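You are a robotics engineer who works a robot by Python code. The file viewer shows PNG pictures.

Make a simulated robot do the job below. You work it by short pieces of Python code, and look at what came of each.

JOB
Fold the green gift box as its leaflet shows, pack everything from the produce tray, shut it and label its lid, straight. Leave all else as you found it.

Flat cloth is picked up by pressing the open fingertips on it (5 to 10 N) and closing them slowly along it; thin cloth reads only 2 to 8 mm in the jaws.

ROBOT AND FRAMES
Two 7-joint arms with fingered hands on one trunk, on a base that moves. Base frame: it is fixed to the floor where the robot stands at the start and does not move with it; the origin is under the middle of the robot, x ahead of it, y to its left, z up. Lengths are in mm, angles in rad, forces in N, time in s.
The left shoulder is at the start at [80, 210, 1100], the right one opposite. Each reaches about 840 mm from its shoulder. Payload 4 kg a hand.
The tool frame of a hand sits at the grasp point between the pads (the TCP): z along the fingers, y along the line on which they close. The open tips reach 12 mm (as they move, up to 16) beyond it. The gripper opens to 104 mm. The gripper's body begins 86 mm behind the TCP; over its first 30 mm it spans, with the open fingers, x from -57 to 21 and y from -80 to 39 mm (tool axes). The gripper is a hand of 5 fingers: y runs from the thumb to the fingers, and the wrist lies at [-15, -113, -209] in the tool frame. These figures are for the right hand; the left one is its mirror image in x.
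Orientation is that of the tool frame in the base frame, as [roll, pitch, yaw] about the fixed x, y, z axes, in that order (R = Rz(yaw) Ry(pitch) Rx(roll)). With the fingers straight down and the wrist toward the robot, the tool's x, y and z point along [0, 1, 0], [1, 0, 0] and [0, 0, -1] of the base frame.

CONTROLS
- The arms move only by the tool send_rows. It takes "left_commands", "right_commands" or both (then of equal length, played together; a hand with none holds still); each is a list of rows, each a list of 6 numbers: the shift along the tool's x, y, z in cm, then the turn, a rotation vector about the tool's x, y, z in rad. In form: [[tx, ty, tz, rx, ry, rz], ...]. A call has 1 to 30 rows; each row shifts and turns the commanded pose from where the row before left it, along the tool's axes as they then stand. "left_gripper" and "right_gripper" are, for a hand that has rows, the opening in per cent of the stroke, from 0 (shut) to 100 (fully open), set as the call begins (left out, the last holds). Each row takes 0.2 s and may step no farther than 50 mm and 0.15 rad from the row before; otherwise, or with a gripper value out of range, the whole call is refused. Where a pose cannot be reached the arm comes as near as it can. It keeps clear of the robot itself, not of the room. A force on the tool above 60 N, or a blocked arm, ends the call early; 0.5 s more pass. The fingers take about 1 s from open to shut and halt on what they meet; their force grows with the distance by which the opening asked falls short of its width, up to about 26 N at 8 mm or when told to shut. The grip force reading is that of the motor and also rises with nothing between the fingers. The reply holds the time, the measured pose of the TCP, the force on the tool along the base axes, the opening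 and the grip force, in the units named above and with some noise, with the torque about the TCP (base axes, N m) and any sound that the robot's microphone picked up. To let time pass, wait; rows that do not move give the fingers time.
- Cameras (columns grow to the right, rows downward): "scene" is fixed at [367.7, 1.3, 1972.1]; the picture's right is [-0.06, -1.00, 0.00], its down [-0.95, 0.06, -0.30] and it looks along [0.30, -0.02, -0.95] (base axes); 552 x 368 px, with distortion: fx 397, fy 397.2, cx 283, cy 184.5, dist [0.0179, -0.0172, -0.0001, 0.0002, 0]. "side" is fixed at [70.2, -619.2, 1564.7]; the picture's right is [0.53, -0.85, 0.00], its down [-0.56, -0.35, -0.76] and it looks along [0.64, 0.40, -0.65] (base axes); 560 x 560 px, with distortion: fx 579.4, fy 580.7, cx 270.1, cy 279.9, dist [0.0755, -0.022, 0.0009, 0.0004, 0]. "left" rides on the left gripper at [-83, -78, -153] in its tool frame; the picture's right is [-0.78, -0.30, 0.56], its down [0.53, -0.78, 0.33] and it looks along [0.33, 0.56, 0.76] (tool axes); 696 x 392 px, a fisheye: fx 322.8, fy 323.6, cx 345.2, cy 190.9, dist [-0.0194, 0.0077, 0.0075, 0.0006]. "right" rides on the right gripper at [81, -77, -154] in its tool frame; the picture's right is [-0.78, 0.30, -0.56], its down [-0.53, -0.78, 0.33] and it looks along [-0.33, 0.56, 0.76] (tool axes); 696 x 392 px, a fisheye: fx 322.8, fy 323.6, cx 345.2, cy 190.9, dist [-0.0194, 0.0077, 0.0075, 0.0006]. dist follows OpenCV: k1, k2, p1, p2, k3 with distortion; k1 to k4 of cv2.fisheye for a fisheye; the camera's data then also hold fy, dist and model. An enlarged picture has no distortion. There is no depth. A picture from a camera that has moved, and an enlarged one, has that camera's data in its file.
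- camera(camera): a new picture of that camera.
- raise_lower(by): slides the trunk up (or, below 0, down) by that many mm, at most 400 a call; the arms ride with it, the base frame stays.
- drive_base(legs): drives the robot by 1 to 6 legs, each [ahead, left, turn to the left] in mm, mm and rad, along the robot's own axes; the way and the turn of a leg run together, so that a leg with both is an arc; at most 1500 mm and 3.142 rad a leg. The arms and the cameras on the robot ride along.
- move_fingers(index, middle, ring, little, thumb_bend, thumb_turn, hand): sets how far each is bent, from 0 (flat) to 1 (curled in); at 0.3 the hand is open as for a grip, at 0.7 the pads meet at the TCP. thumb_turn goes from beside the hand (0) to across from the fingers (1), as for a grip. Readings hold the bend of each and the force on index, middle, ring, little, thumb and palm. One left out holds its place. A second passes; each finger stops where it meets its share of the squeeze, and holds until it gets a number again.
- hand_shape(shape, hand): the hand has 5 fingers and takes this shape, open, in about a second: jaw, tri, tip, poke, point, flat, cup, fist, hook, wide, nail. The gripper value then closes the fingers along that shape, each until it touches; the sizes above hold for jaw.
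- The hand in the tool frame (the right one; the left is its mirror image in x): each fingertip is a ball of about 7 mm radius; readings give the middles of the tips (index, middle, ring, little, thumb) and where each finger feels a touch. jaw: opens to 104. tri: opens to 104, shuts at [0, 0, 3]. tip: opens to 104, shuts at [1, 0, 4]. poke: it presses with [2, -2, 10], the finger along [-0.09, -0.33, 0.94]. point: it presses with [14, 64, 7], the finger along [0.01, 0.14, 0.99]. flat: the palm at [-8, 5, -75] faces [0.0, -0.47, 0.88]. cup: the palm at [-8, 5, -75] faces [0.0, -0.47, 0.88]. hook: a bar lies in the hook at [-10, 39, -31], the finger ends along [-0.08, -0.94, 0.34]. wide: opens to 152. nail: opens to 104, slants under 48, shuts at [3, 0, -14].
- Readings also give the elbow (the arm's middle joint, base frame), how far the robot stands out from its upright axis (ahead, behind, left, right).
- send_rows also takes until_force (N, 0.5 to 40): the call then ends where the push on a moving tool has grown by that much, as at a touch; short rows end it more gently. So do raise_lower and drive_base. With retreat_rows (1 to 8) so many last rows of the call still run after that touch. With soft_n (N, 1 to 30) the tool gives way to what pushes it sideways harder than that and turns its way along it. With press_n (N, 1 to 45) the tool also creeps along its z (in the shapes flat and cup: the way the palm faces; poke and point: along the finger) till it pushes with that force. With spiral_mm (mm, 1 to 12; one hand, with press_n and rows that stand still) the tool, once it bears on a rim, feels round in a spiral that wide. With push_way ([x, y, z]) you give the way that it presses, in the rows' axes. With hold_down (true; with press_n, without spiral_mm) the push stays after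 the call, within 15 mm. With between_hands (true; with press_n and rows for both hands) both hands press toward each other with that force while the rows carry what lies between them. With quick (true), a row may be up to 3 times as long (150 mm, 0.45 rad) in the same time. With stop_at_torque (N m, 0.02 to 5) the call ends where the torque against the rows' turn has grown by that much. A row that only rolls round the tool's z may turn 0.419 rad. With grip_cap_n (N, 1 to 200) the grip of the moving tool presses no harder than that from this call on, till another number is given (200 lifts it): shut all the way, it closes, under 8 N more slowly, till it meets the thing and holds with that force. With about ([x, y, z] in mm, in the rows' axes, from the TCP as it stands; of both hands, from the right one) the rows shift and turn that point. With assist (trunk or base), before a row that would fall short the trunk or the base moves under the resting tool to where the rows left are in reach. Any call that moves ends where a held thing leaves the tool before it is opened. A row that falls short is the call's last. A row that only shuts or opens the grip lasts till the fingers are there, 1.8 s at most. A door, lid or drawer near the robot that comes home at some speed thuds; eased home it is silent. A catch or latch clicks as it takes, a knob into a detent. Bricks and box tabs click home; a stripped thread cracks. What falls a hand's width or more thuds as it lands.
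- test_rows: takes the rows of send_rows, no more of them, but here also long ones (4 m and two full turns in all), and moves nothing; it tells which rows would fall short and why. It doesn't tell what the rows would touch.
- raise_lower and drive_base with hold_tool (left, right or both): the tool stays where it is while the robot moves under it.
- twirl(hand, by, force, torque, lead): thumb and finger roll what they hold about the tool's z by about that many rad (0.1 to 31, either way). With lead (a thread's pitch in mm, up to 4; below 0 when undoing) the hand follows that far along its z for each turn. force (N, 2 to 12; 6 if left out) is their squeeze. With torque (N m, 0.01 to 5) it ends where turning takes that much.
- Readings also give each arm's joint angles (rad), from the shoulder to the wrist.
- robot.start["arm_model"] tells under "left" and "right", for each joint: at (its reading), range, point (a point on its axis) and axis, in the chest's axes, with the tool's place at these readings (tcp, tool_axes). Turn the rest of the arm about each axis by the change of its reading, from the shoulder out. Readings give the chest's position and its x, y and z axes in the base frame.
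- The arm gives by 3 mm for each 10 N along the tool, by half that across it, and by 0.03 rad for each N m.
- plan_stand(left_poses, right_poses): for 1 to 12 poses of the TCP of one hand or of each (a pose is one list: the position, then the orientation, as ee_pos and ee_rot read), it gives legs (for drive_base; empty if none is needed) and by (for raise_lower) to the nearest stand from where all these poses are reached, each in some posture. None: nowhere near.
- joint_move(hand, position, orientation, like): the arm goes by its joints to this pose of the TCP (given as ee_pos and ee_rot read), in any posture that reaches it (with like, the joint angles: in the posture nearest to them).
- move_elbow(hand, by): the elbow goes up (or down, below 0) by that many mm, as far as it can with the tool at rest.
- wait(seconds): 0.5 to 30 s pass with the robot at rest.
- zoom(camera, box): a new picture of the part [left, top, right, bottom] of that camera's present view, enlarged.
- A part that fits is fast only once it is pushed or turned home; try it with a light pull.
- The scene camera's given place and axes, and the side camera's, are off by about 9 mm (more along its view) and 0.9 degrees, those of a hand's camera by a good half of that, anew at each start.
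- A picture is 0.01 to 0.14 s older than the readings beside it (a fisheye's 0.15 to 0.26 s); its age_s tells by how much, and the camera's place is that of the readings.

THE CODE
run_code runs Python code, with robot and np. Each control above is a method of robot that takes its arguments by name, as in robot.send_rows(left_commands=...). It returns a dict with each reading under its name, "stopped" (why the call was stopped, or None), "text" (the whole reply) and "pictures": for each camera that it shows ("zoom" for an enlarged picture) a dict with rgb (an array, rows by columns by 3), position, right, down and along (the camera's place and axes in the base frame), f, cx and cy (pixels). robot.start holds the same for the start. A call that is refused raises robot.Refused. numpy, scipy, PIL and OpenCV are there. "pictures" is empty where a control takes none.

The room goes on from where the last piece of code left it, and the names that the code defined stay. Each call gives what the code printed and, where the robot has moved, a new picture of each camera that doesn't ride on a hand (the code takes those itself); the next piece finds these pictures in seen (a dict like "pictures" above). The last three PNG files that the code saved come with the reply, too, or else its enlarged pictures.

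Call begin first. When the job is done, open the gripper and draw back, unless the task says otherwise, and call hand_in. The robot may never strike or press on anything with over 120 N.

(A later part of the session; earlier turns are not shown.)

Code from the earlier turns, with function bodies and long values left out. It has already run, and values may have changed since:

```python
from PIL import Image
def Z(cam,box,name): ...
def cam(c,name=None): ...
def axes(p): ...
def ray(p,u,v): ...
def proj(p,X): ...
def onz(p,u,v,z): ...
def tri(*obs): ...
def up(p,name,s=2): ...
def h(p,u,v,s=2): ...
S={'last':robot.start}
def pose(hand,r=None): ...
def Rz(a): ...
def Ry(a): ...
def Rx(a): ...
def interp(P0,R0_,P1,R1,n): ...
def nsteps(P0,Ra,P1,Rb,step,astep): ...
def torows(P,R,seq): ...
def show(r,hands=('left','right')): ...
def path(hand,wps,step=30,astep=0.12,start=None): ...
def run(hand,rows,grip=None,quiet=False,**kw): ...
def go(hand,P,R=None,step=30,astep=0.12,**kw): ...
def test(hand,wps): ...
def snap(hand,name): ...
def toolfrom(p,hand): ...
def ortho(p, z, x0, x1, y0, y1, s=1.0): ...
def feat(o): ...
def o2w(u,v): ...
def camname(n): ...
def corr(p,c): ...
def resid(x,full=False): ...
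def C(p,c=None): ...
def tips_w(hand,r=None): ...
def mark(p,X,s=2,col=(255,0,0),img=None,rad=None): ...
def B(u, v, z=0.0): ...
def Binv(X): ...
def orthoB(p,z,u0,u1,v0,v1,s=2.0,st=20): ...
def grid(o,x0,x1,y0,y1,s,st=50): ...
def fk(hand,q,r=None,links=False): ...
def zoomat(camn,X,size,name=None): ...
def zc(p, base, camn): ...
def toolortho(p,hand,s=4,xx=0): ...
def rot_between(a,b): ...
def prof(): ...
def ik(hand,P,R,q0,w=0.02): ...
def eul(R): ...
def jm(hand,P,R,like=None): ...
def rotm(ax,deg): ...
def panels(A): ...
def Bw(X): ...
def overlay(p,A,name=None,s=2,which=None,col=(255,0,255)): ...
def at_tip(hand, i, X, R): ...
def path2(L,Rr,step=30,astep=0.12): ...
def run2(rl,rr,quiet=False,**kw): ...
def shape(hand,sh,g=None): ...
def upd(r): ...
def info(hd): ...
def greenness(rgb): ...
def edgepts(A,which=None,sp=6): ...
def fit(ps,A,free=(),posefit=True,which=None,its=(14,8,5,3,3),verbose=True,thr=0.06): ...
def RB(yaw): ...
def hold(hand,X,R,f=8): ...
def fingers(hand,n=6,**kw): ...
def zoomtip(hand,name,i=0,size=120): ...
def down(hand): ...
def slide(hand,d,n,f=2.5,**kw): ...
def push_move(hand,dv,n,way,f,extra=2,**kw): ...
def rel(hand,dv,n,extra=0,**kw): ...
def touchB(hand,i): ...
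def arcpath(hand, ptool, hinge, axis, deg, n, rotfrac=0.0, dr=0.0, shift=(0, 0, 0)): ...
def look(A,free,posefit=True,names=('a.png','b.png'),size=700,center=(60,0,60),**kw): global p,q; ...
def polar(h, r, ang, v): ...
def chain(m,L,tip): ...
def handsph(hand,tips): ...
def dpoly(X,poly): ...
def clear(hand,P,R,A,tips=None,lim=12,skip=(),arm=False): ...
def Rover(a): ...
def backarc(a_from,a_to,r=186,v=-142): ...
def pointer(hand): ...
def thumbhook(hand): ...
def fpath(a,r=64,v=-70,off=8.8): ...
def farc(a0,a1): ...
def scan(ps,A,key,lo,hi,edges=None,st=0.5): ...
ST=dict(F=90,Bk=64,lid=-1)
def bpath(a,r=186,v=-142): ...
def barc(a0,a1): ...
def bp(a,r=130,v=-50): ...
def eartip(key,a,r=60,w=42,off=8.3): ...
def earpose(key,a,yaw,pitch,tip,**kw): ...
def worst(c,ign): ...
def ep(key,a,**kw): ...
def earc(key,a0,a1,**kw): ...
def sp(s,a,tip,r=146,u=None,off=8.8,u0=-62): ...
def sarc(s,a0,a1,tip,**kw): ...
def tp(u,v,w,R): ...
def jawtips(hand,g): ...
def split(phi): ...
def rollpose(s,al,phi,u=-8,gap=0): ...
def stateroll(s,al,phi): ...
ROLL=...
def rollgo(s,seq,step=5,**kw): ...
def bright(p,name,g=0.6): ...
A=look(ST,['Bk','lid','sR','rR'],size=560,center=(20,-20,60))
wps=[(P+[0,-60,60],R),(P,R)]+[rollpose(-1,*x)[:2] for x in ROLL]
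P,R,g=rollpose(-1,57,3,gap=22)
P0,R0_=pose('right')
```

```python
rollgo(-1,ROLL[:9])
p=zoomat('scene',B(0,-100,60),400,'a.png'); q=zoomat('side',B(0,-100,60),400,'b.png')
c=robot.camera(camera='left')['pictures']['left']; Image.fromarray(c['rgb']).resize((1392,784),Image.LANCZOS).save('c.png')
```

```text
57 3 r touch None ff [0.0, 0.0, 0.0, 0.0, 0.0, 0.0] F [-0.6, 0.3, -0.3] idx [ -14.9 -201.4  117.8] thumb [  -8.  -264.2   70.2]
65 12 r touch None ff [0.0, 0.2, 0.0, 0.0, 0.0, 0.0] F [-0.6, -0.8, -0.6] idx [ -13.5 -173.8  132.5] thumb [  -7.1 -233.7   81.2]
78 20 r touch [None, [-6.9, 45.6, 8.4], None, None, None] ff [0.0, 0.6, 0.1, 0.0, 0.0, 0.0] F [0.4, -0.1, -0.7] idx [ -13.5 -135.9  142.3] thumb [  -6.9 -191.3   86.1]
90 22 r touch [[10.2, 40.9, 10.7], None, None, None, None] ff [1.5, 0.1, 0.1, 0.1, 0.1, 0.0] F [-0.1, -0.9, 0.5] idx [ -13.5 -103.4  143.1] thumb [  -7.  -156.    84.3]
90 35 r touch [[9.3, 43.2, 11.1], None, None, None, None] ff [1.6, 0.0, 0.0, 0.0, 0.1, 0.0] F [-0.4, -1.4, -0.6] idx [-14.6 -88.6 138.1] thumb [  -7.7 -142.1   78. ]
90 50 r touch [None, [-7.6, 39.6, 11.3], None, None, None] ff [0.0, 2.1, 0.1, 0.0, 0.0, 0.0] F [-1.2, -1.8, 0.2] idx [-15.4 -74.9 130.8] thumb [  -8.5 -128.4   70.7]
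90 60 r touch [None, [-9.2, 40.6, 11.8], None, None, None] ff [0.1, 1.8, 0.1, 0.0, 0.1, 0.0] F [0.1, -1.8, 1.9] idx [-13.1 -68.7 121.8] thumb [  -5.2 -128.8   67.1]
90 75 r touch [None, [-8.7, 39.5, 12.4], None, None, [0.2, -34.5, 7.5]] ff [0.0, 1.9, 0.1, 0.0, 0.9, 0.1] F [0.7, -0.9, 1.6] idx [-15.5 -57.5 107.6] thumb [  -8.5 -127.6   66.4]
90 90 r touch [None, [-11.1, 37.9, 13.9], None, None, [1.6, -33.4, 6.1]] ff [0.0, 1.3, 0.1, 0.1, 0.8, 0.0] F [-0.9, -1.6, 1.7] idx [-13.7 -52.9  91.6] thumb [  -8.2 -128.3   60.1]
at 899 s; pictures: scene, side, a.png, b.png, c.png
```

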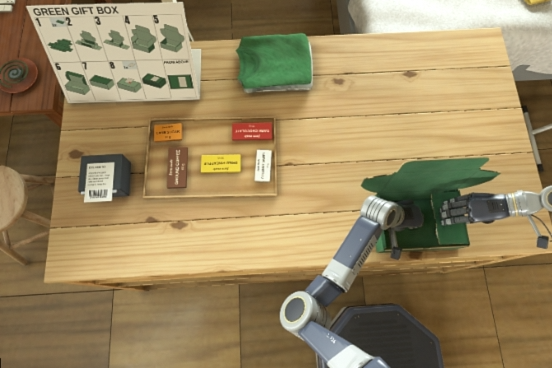

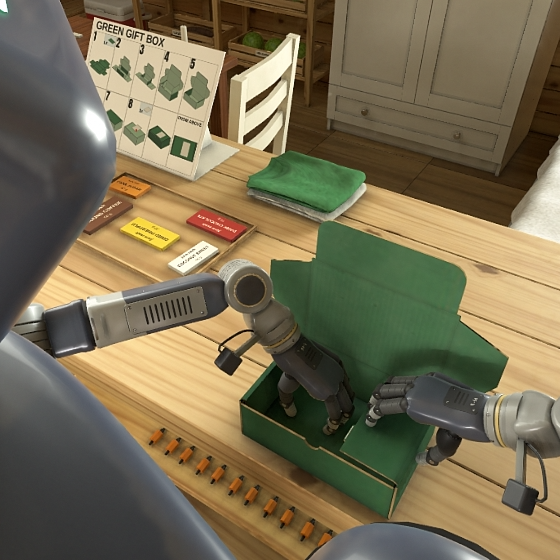

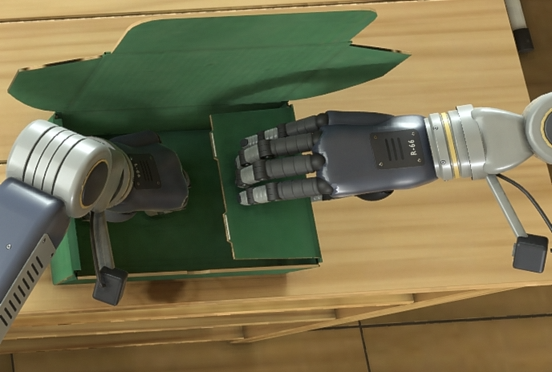

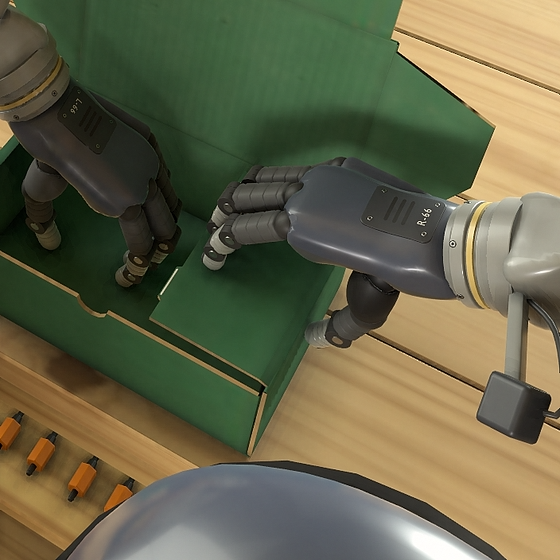

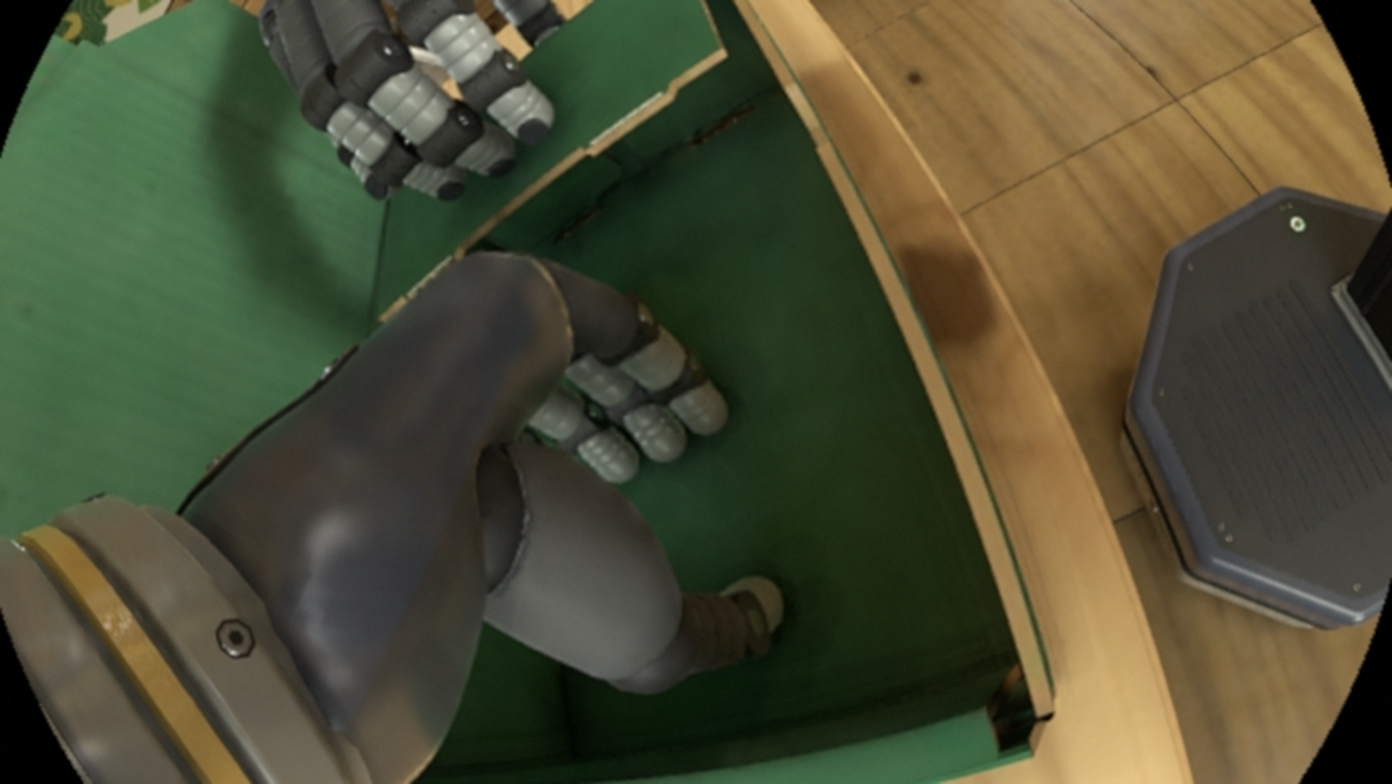

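```python
rollgo(-1,[(90,105),(90,120),(90,135),(90,150)])
p=zoomat('scene',B(0,-100,60),400,'a.png'); q=zoomat('side',B(0,-100,60),400,'b.png')
c=robot.camera(camera='left')['pictures']['left']; Image.fromarray(c['rgb']).resize((1392,784),Image.LANCZOS).save('c.png')
print(Binv(pose('right')[0]),S['last']['right_gripper_width'])
```

```text
90 105 r touch [[6.7, 30.9, 8.9], [-12.7, 34.7, 11.5], None, None, [0.0, -30.1, 4.6]] ff [0.4, 1.2, 0.1, 0.0, 3.2, 0.0] F [-1.8, -2.4, 3.0] idx [-11.8 -59.   70.3] thumb [  -5.7 -127.    52.9]
90 120 r touch [[6.2, 28.6, 9.0], [-12.4, 32.2, 11.4], None, None, [0.0, -28.2, 4.8]] ff [0.4, 0.8, 0.0, 0.0, 2.0, 0.0] F [0.0, -0.5, 2.1] idx [-16.1 -59.4  60.3] thumb [  -9.9 -125.8   50.8]
90 135 r touch [[6.1, 23.1, 6.8], [-13.6, 25.0, 9.7], [-27.1, 19.4, 5.3], None, [1.7, -22.4, 3.1]] ff [1.5, 0.8, 0.4, 0.1, 7.5, 0.0] F [-0.9, -4.2, 4.2] idx [-11.9 -70.5  47.4] thumb [  -7.5 -124.6   45.1]
90 150 r touch [[6.5, 14.1, 6.3], None, None, None, [-1.2, -13.9, 1.8]] ff [1.8, 0.3, 0.1, 0.1, 6.4, 0.0] F [1.7, -5.0, 6.2] idx [-14.9 -85.6  42.2] thumb [  -8.6 -124.8   45.2]
[  -9.4 -104.9   45.9] 29.8
at 904 s; pictures: scene, side, a.png, b.png, c.png
```

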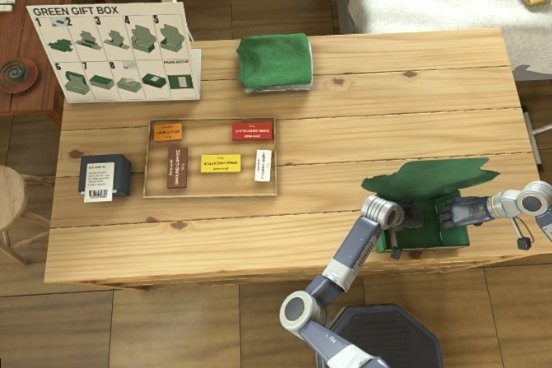

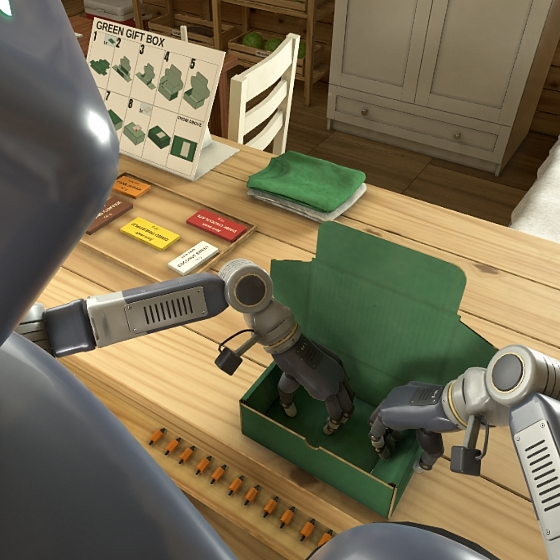

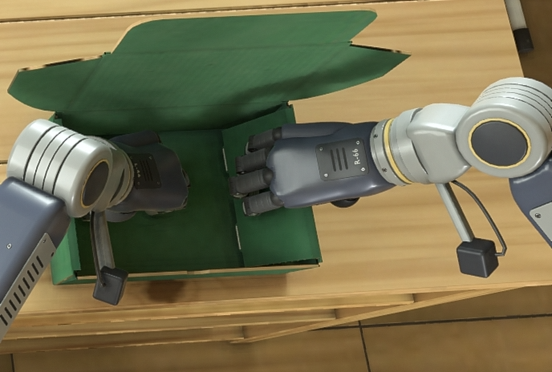

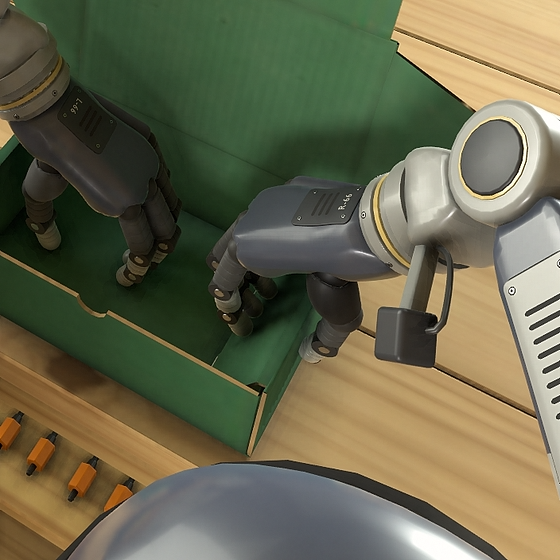

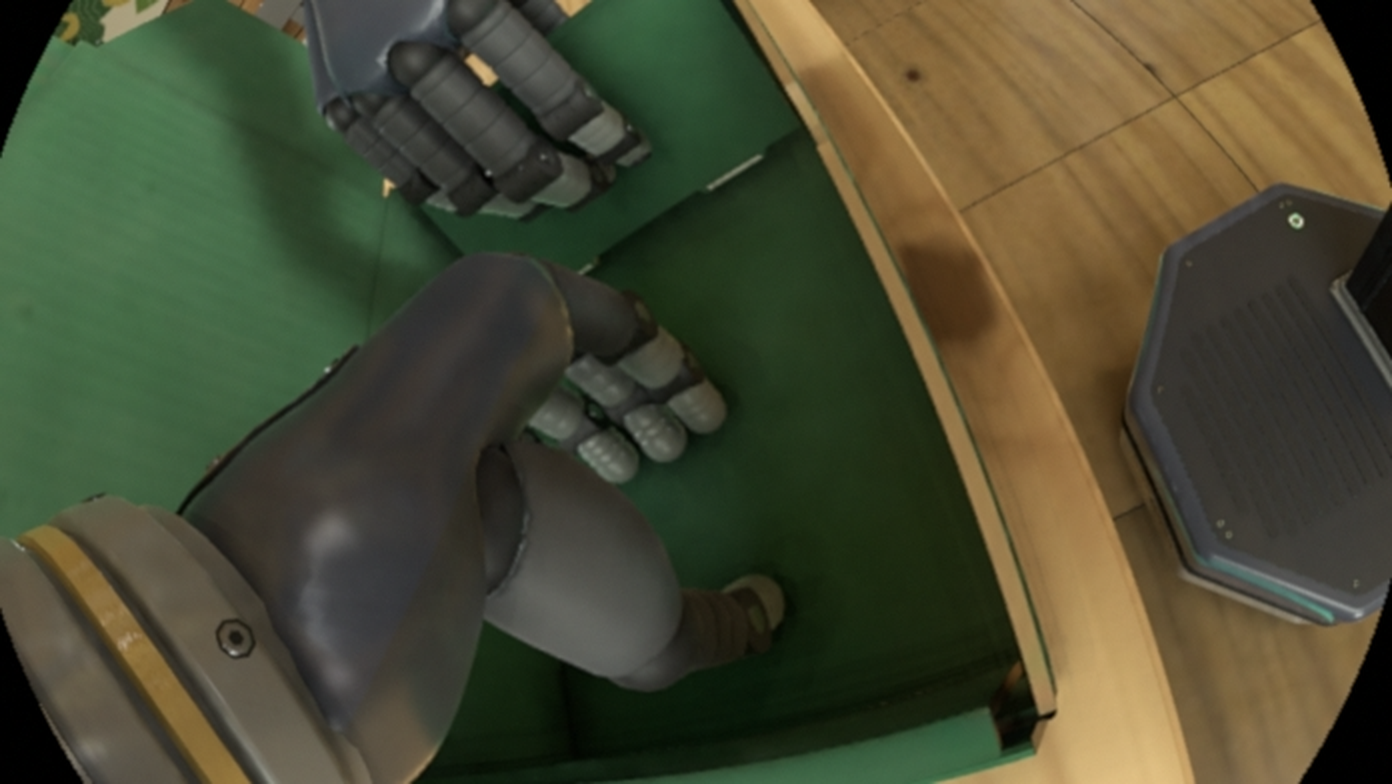

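```python
R=RB(90)
for v,w,g in ((103,42,34),(103,34,34),(104,28,31),(104.5,25,27)):
    r=go('right',B(-8,-v,w+3.3),R,step=3,astep=0.05,grip=g,quiet=True); print(v,w,g,S['last']['right_gripper_width'],end=' '); info('right')
c=robot.camera(camera='left')['pictures']['left']; Image.fromarray(c['rgb']).resize((1392,784),Image.LANCZOS).save('c.png')
print(Binv(pose('right')[0]))
```

```text
103 42 34 35.8 r touch [[6.8, 20.9, 7.3], [-11.4, 20.0, 7.2], None, None, [0.4, -21.4, 2.6]] ff [0.5, 0.5, 0.0, 0.0, 1.6, 0.0] F [-1.2, -1.4, 1.7] idx [-14.4 -75.7  40.2] thumb [  -8.2 -127.6   40.8]
103 34 34 33.4 r touch [[5.8, 17.2, 6.6], None, [-27.5, 15.8, 3.1], None, [0.1, -17.2, 1.5]] ff [1.4, 0.1, 0.5, 0.1, 4.2, 0.1] F [-0.8, -2.4, 3.8] idx [-14.5 -80.6  33.3] thumb [  -8.9 -126.    35.8]
104 28 31 31.1 r touch [[5.6, 17.3, 6.8], [-11.4, 17.6, 7.4], None, None, [0.0, -17.3, 3.2]] ff [1.2, 0.4, 0.4, 0.0, 1.4, 0.0] F [-0.5, -0.2, 1.2] idx [-14.4 -79.3  28.6] thumb [  -7.8 -126.5   29.8]
104.5 25 27 26.4 r touch [[5.9, 14.8, 5.3], [-11.0, 15.0, 5.7], [-27.9, 14.4, 1.8], None, [0.7, -12.8, 2.0]] ff [4.5, 1.9, 0.5, 0.0, 7.8, 0.0] F [-1.1, -0.9, 4.4] idx [-13.4 -87.2  24.3] thumb [  -8.  -127.2   27.4]
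[  -7.5 -107.8   29. ]
at 908 s; pictures: scene, side, c.png
```

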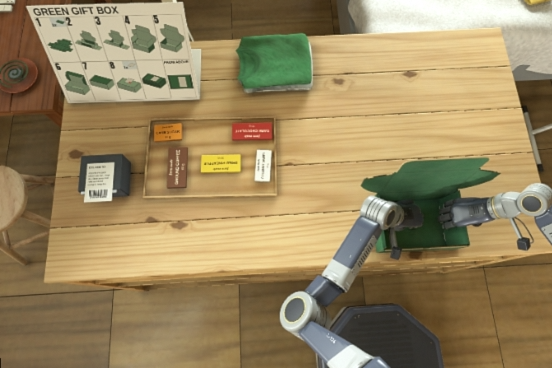

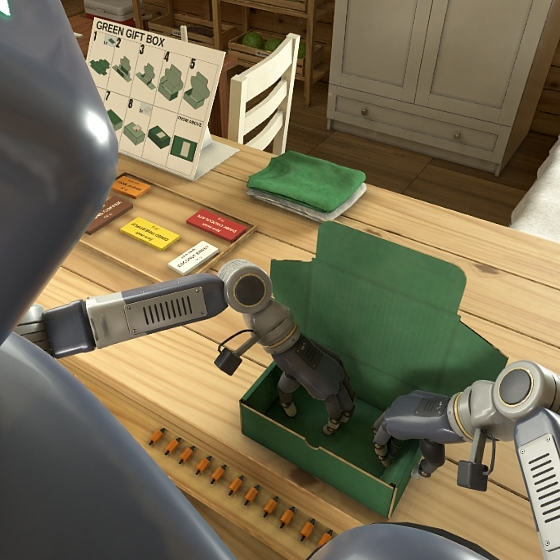

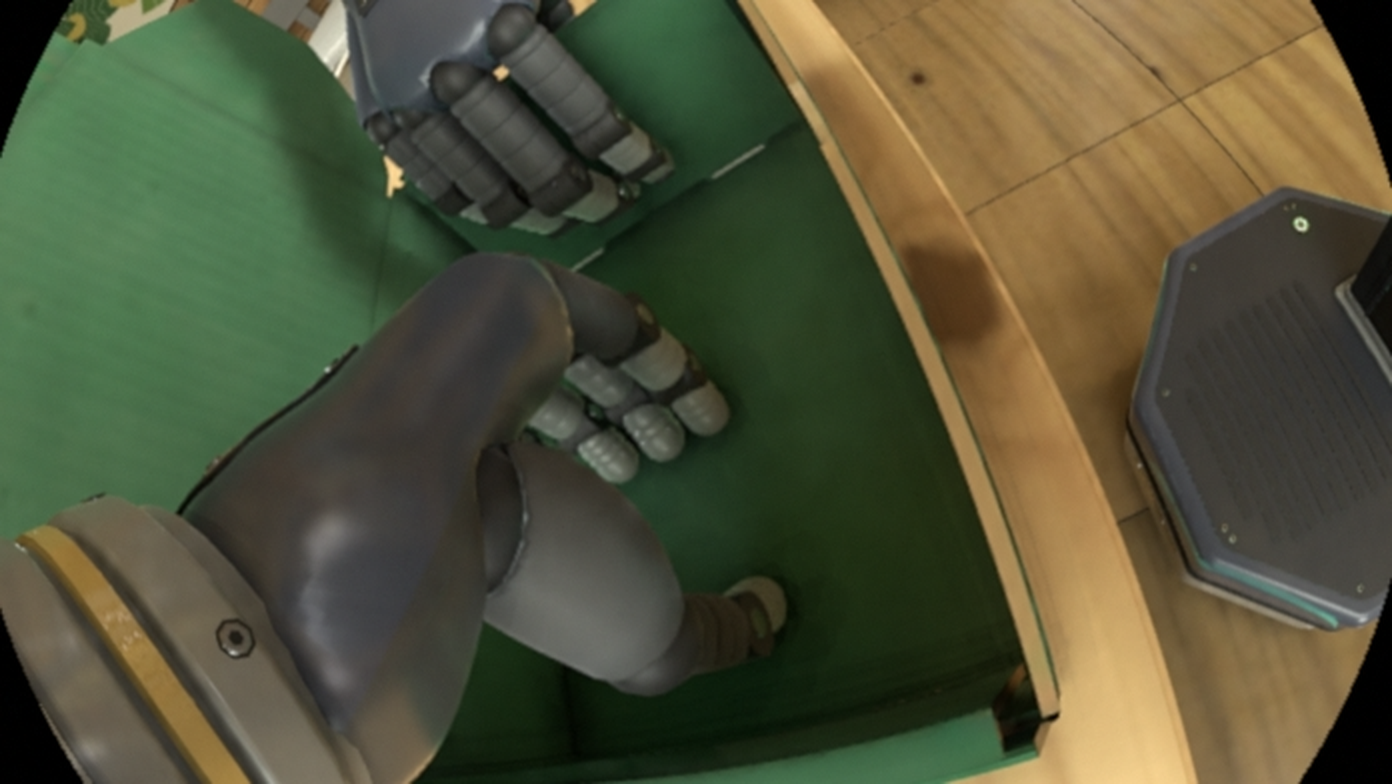

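```python
vhat=B(0,1,0)-B(0,0,0)
for g,dv,dz in ((20,-3,0.7),(14,-2.5,0.3),(8,-2.2,0)):
    r=rel('right',vhat*dv+[0,0,dz],3,extra=2,grip=g); print(g,S['last']['right_gripper_width'],Binv(pose('right')[0]),end=' '); info('right')
c=robot.camera(camera='left')['pictures']['left']; Image.fromarray(c['rgb']).resize((1392,784),Image.LANCZOS).save('c.png')
```

```text
20 24.1 [  -8.5 -108.5   28.7] r touch [[6.2, 13.8, 5.5], [-10.4, 14.0, 4.8], [-26.7, 12.7, 1.6], None, [0.2, -12.1, 1.8]] ff [6.7, 3.7, 1.4, 0.0, 10.0, 0.0] F [1.3, 1.1, 5.0] idx [-15.4 -90.5  24. ] thumb [  -8.  -126.6   26.2]
14 19.7 [  -8.  -113.    28.6] r touch [[6.3, 11.4, 4.5], [-11.1, 10.8, 3.8], [-26.8, 10.4, 0.8], None, [0.2, -9.3, 1.3]] ff [9.0, 4.2, 1.4, 0.1, 14.9, 0.0] F [-0.5, -1.2, 3.6] idx [-13.8 -98.3  26.2] thumb [  -8.7 -126.7   26.5]
8 15.2 [  -7.9 -114.    27.4] r touch [[5.2, 6.7, 3.6], [-10.5, 6.7, 2.3], [-27.0, 6.4, -0.7], None, [0.3, -5.6, 1.5]] ff [8.2, 3.6, 0.9, 0.0, 15.1, 0.1] F [1.2, -1.7, 0.8] idx [ -13.5 -102.8   25.4] thumb [  -8.3 -124.4   26.3]
at 912 s; pictures: scene, side, c.png
```

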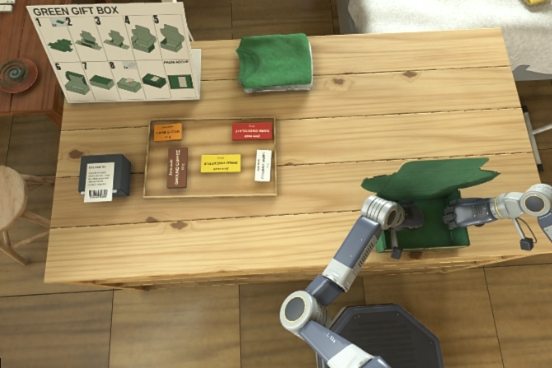

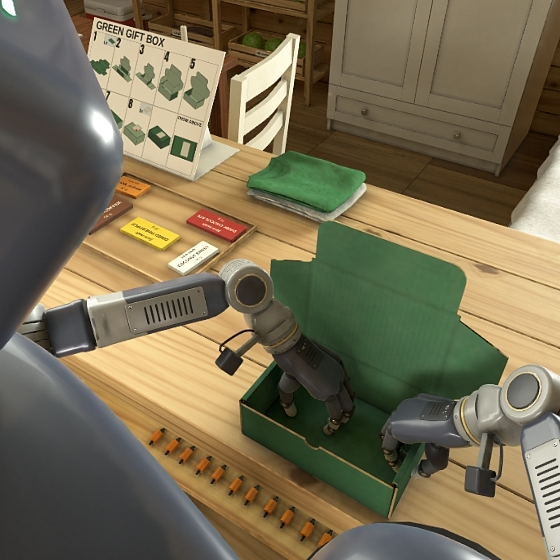

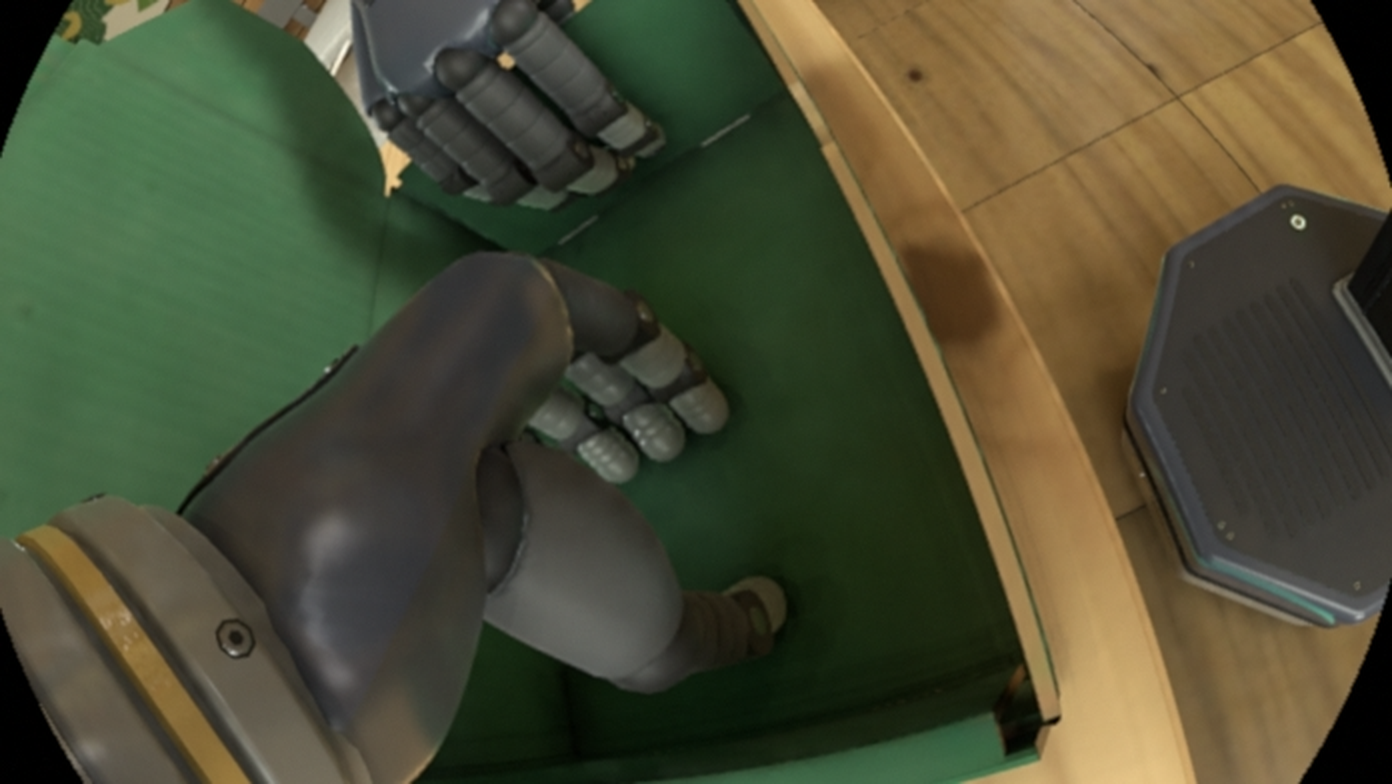

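```python
r=rel('right',vhat*-0.5,2,extra=3,grip=4.5); print(S['last']['right_gripper_width'],Binv(pose('right')[0]),end=' '); info('right')
z=robot.zoom(camera='left',box=[270,35,400,135])['pictures']['zoom']
im=z['rgb'].astype(float); im=np.clip(255*(im/140)**0.8,0,255).astype(np.uint8); Image.fromarray(im).save('a.png')
```

```text
10.6 [  -7.9 -115.9   27.9] r touch [[6.0, 4.9, 2.4], [-10.5, 5.9, 2.5], [-27.2, 3.9, -1.1], [-43.4, 4.7, -12.0], [-0.4, -4.1, 0.9]] ff [7.6, 4.1, 0.8, 0.8, 16.3, 0.1] F [0.6, -3.8, 1.1] idx [ -14.1 -105.3   25.2] thumb [  -7.6 -124.9   26.7]
at 914 s; pictures: scene, side, a.png
```

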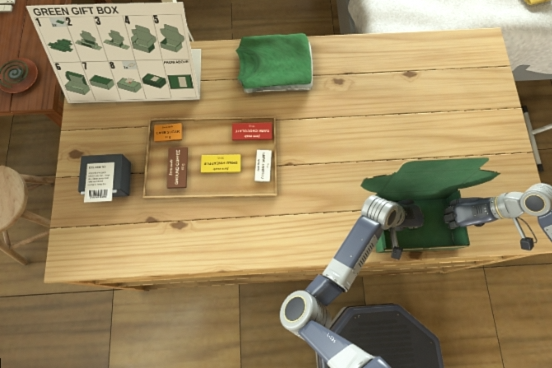

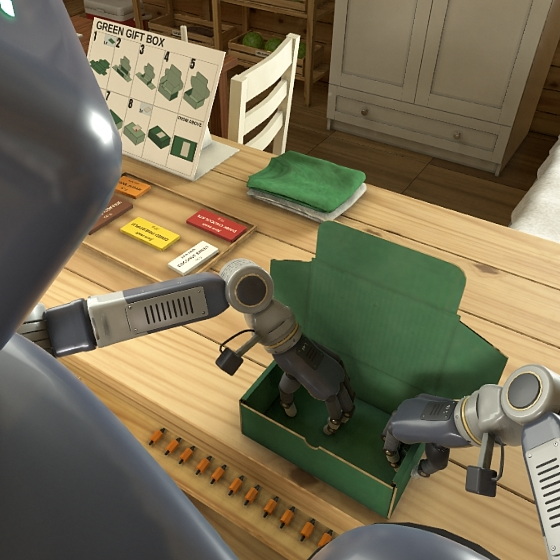

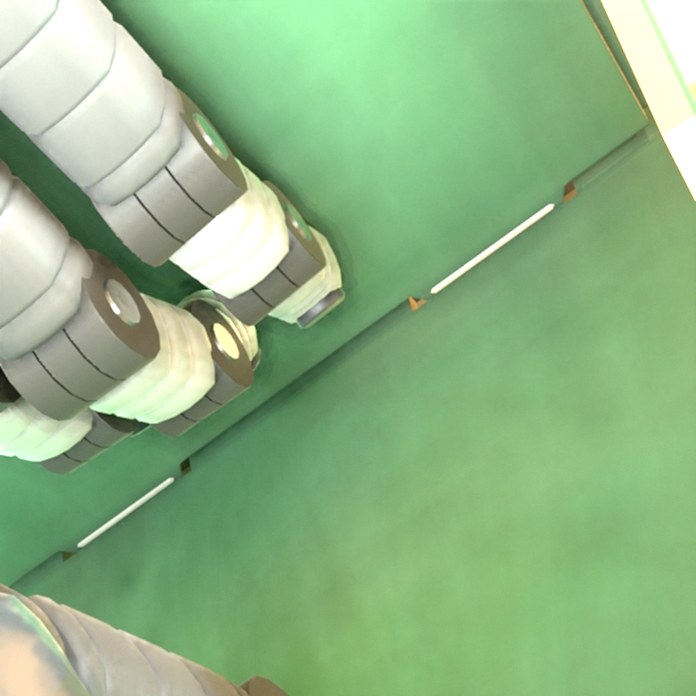

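```python
r=rel('right',vhat*0,1,extra=5,grip=1); print(S['last']['right_gripper_width'],Binv(pose('right')[0]),end=' '); info('right')
z=robot.zoom(camera='left',box=[270,35,400,135])['pictures']['zoom']
im=z['rgb'].astype(float); im=np.clip(255*(im/140)**0.8,0,255).astype(np.uint8); Image.fromarray(im).save('a.png')
```

```text
7.9 [  -7.7 -115.5   28.4] r touch [[7.1, 5.2, 2.4], [-10.6, 5.6, 2.2], [-27.0, 5.0, 0.3], [-42.6, 5.6, -11.5], [-0.5, -5.1, 2.6]] ff [10.3, 6.0, 2.5, 1.4, 23.0, 0.0] F [0.6, -3.1, 1.4] idx [ -14.6 -106.2   25.4] thumb [  -7.7 -124.8   26.6]
at 915 s; pictures: scene, side, a.png
```

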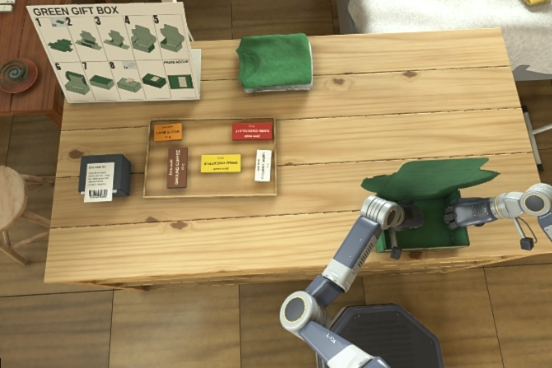

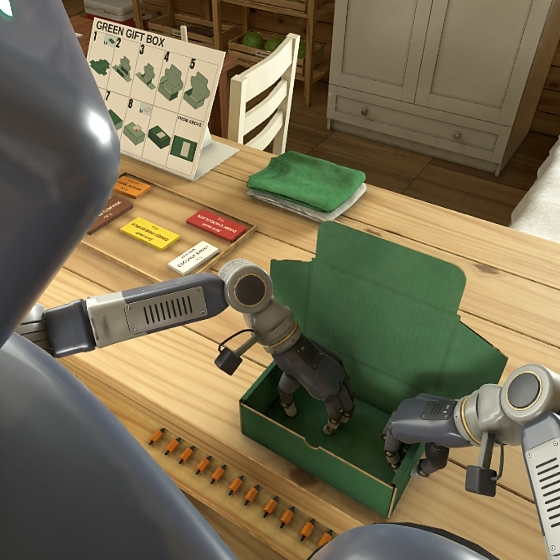

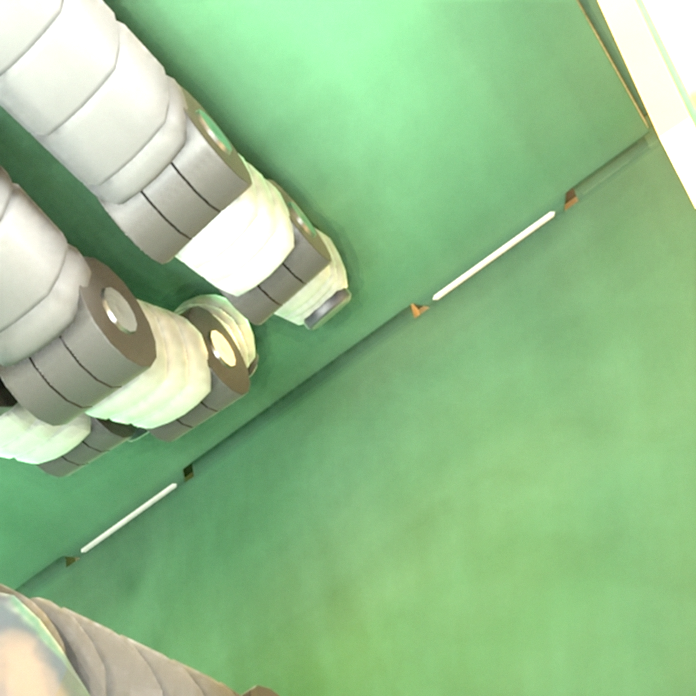

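```python
for g in (8,14,22,32):
    r=robot.send_rows(right_commands=[[0]*6]*4,right_gripper=g); upd(r); print(S['last']['right_gripper_width'],end=' '); info('right')
z=robot.zoom(camera='left',box=[270,35,400,135])['pictures']['zoom']
im=z['rgb'].astype(float); im=np.clip(255*(im/140)**0.8,0,255).astype(np.uint8); Image.fromarray(im).save('a.png')
```

```text
>> heard: click, click
11.6 r touch [[7.1, 4.3, 3.2], [-9.7, 4.0, 1.4], [-28.2, 3.6, -0.1], None, [0.0, -5.7, 2.5]] ff [0.9, 0.8, 0.3, 0.2, 3.1, 0.1] F [0.3, -1.4, -0.1] idx [ -14.5 -106.    23.8] thumb [  -8.1 -127.3   24.2]
>> heard: click, click
14.3 r touch None ff [0.0, 0.0, 0.0, 0.0, 0.3, 0.1] F [0.1, -0.6, -1.1] idx [ -15.6 -104.3   23.6] thumb [  -9.4 -129.2   24.8]
23.0 r touch None ff [0.0, 0.0, 0.0, 0.0, 0.1, 0.1] F [-0.4, 0.4, 0.3] idx [-13.7 -96.6  22.8] thumb [  -8.1 -134.2   24.8]
31.0 r touch None ff [0.1, 0.1, 0.1, 0.0, 0.0, 0.0] F [0.1, -0.1, -0.5] idx [-13.4 -90.9  22.4] thumb [  -8.3 -139.6   24. ]
at 921 s; pictures: scene, side, a.png
```

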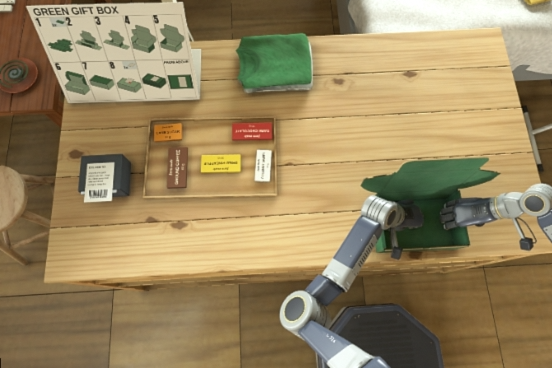

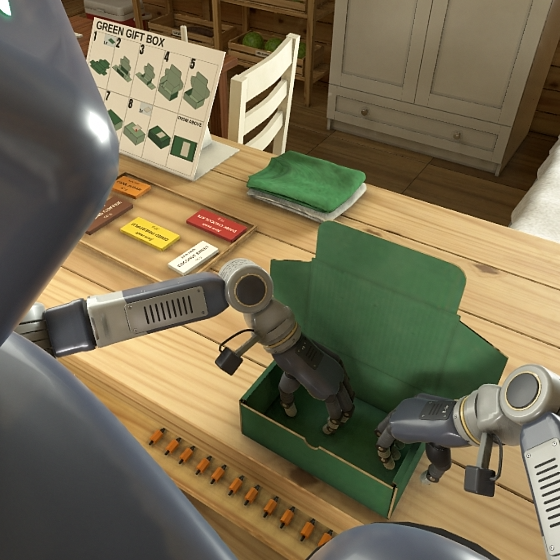

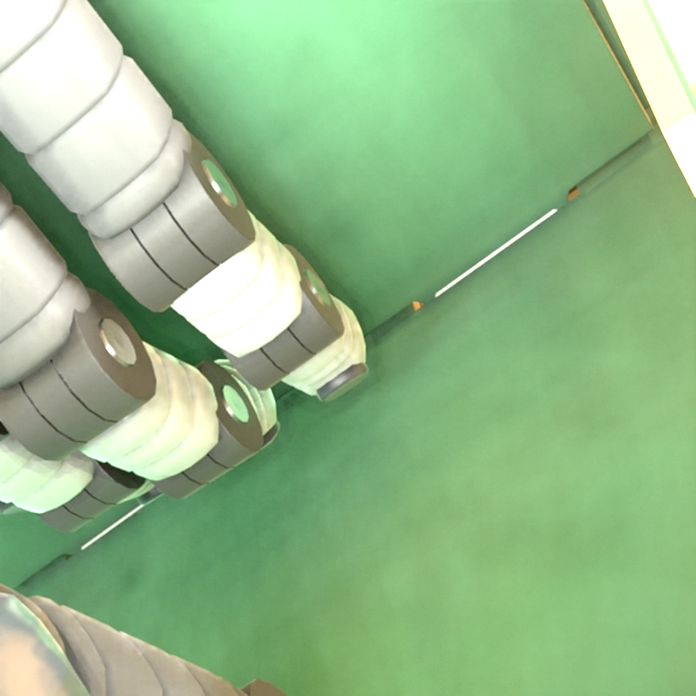

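```python
ST.update(sR=90,rR=90,iR=90)
P,R=pose('right'); r=go('right',P+[0,0,110],R,step=15,quiet=True); info('right')
P,R=pose('left'); r=go('left',P+[0,0,135],R,step=15,quiet=True); info('left')
r=go('right',B(-60,-290,200),RB(70),quiet=True)
r=go('left',B(-60,230,200),RB(-60),quiet=True)
A=look(ST,['Bk','lid','F'],size=460,center=(20,0,80))
print(A)
```

```text
r touch None ff [0.0, 0.0, 0.0, 0.1, 0.0, 0.1] F [-0.6, 0.0, 0.5] idx [-13.2 -89.1 131.7] thumb [  -8.  -137.8  133.3]
l touch None ff [0.1, 0.0, 0.0, 0.1, 0.0, 0.0] F [-0.1, 0.0, -0.4] idx [ -4.8  13.5 138.2] thumb [ -6.5  73.5 137.9]
box [ 559.8 -428.9] -1.49 {'Bk': 86.1, 'lid': 0.3, 'F': 96.2} n [348, 296] med 0.62
{'F': np.float64(96.21089035258036), 'Bk': np.float64(86.10912313834245), 'eFL': 87, 'eFR': 90.75, 'eBL': 87, 'eBR': 89.25, 'sL': 90, 'sR': 90, 'rL': 90, 'rR': 90, 'iL': 90, 'iR': 90, 'lid': np.float64(0.26207404846987975), 'wL': 0, 'wR': 0, 'tuck': 0}
at 930 s; pictures: scene, side, a.png, b.png
```

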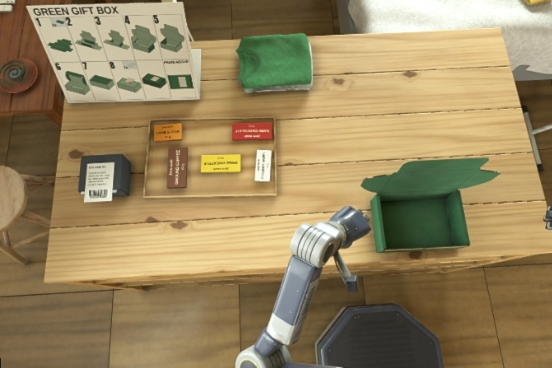

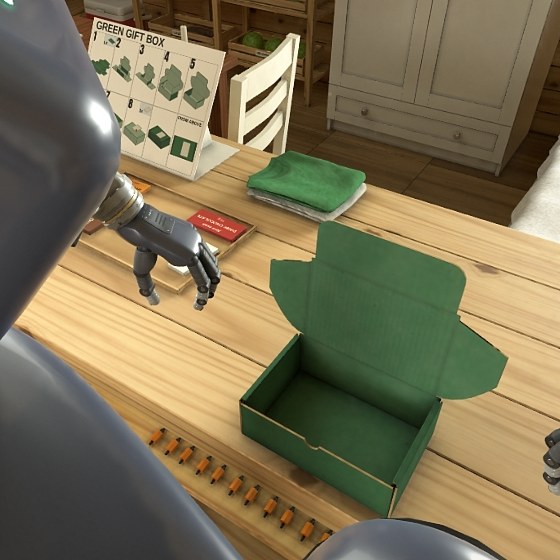

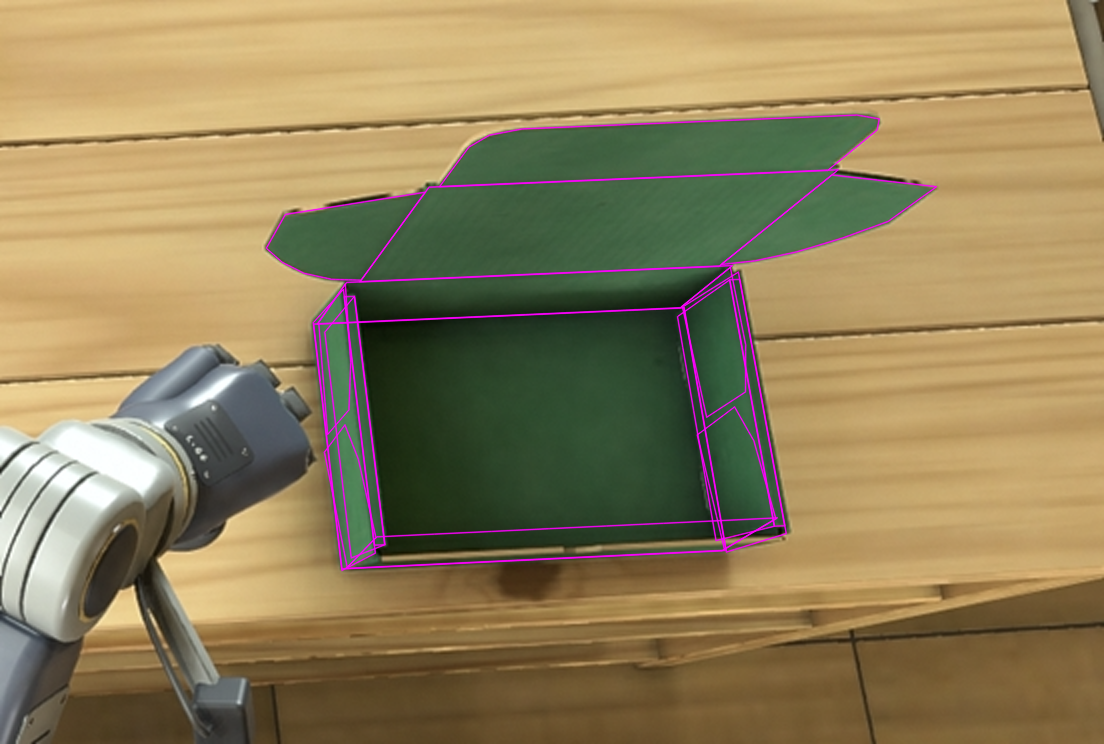

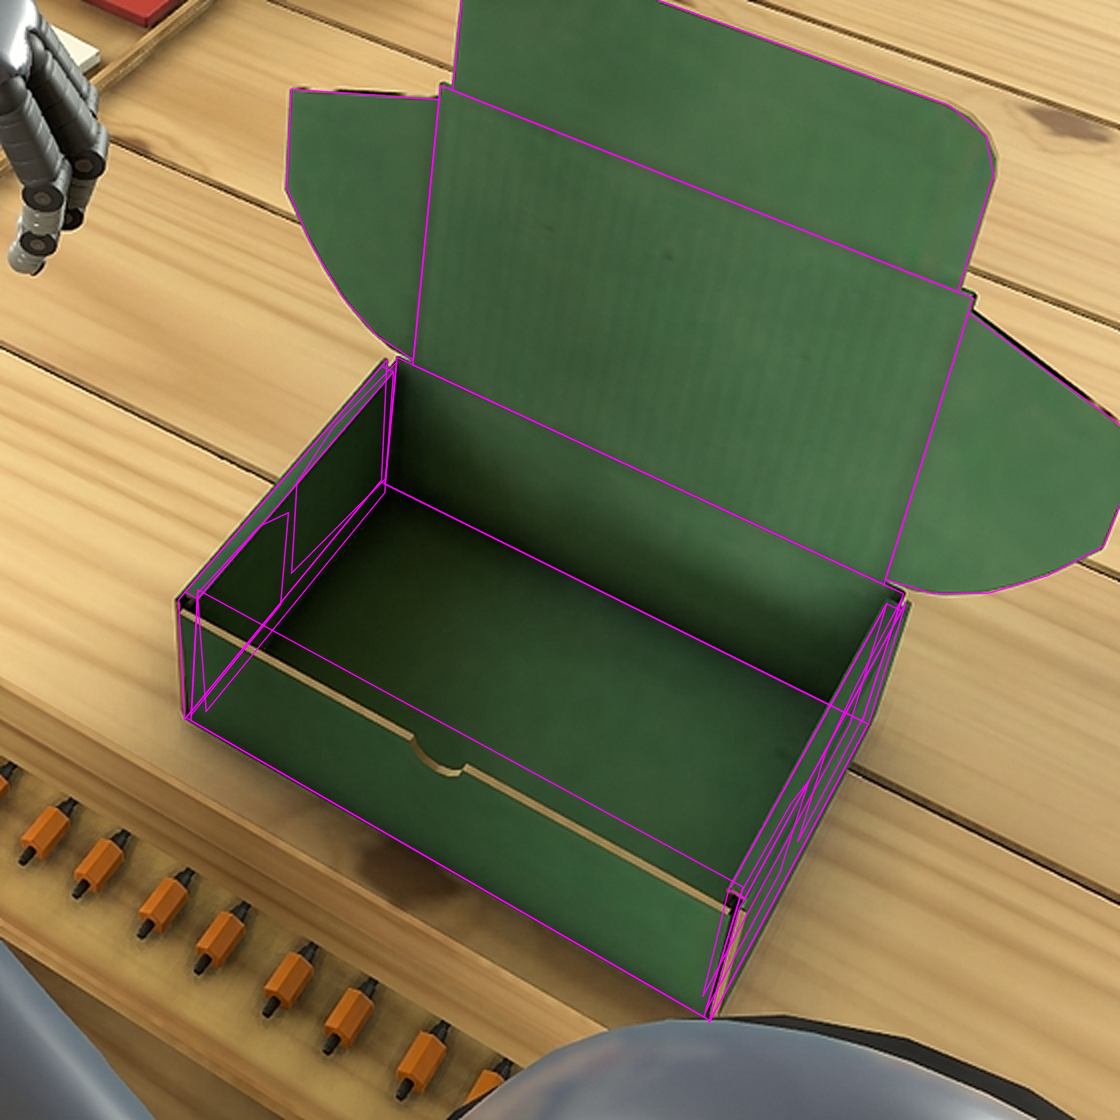

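```python
r=go('left',np.array([470,-150,1130.]),RB(-40),quiet=True)
r=go('left',np.array([430,60,1000.]),RB(-20),quiet=True); show(r,('left',))
pT=zoomat('scene',np.array([815,165,830.]),460,'a.png'); qT=zoomat('side',np.array([815,165,830.]),460,'b.png')
```

```text
l pos [428.0, 57.4, 1001.6] rot [-3.139, 0.001, 1.196] F [-0.4, 0.4, -0.2] w 46.1 ff [0.1, 0.0, 0.1, 0.0, 0.0, 0.0]
at 934 s; pictures: scene, side, a.png, b.png
```

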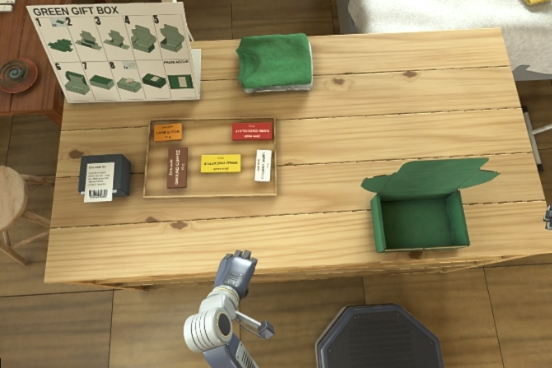

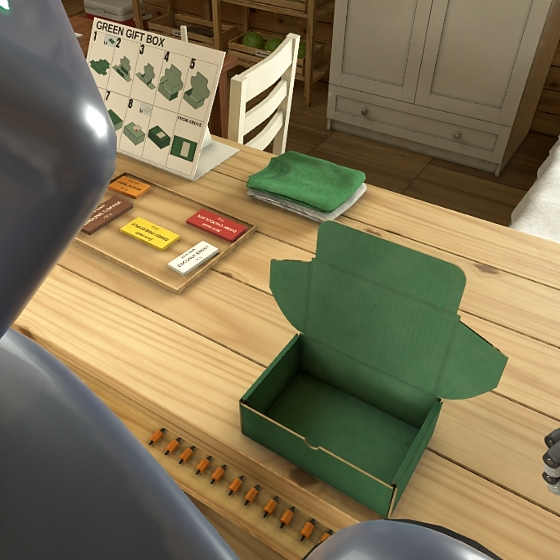

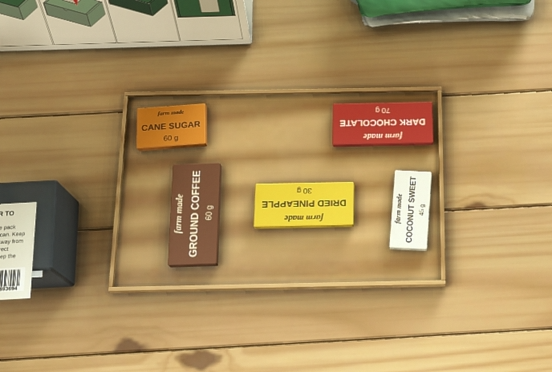

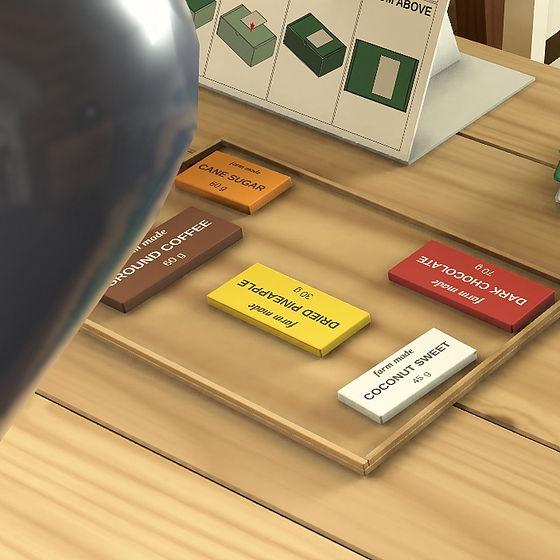

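```python
def zz(camn,box):
    base=robot.camera(camera=camn)['pictures'][camn]
    p=robot.zoom(camera=camn,box=box)['pictures']['zoom']; return zc(p,base,camn)
L1=zz('side',[160,116,212,168]); L2=zz('side',[104,92,180,168]); L3=zz('scene',[60,56,204,104])
Image.fromarray(L1['rgb']).resize((1000,1000),Image.LANCZOS).save('a.png')
Image.fromarray(L2['rgb']).resize((1000,1000),Image.LANCZOS).save('b.png')
Image.fromarray(L3['rgb']).resize((1104,736),Image.LANCZOS).save('c.png')
```

```text
at 934 s; pictures: a.png, b.png, c.png
```

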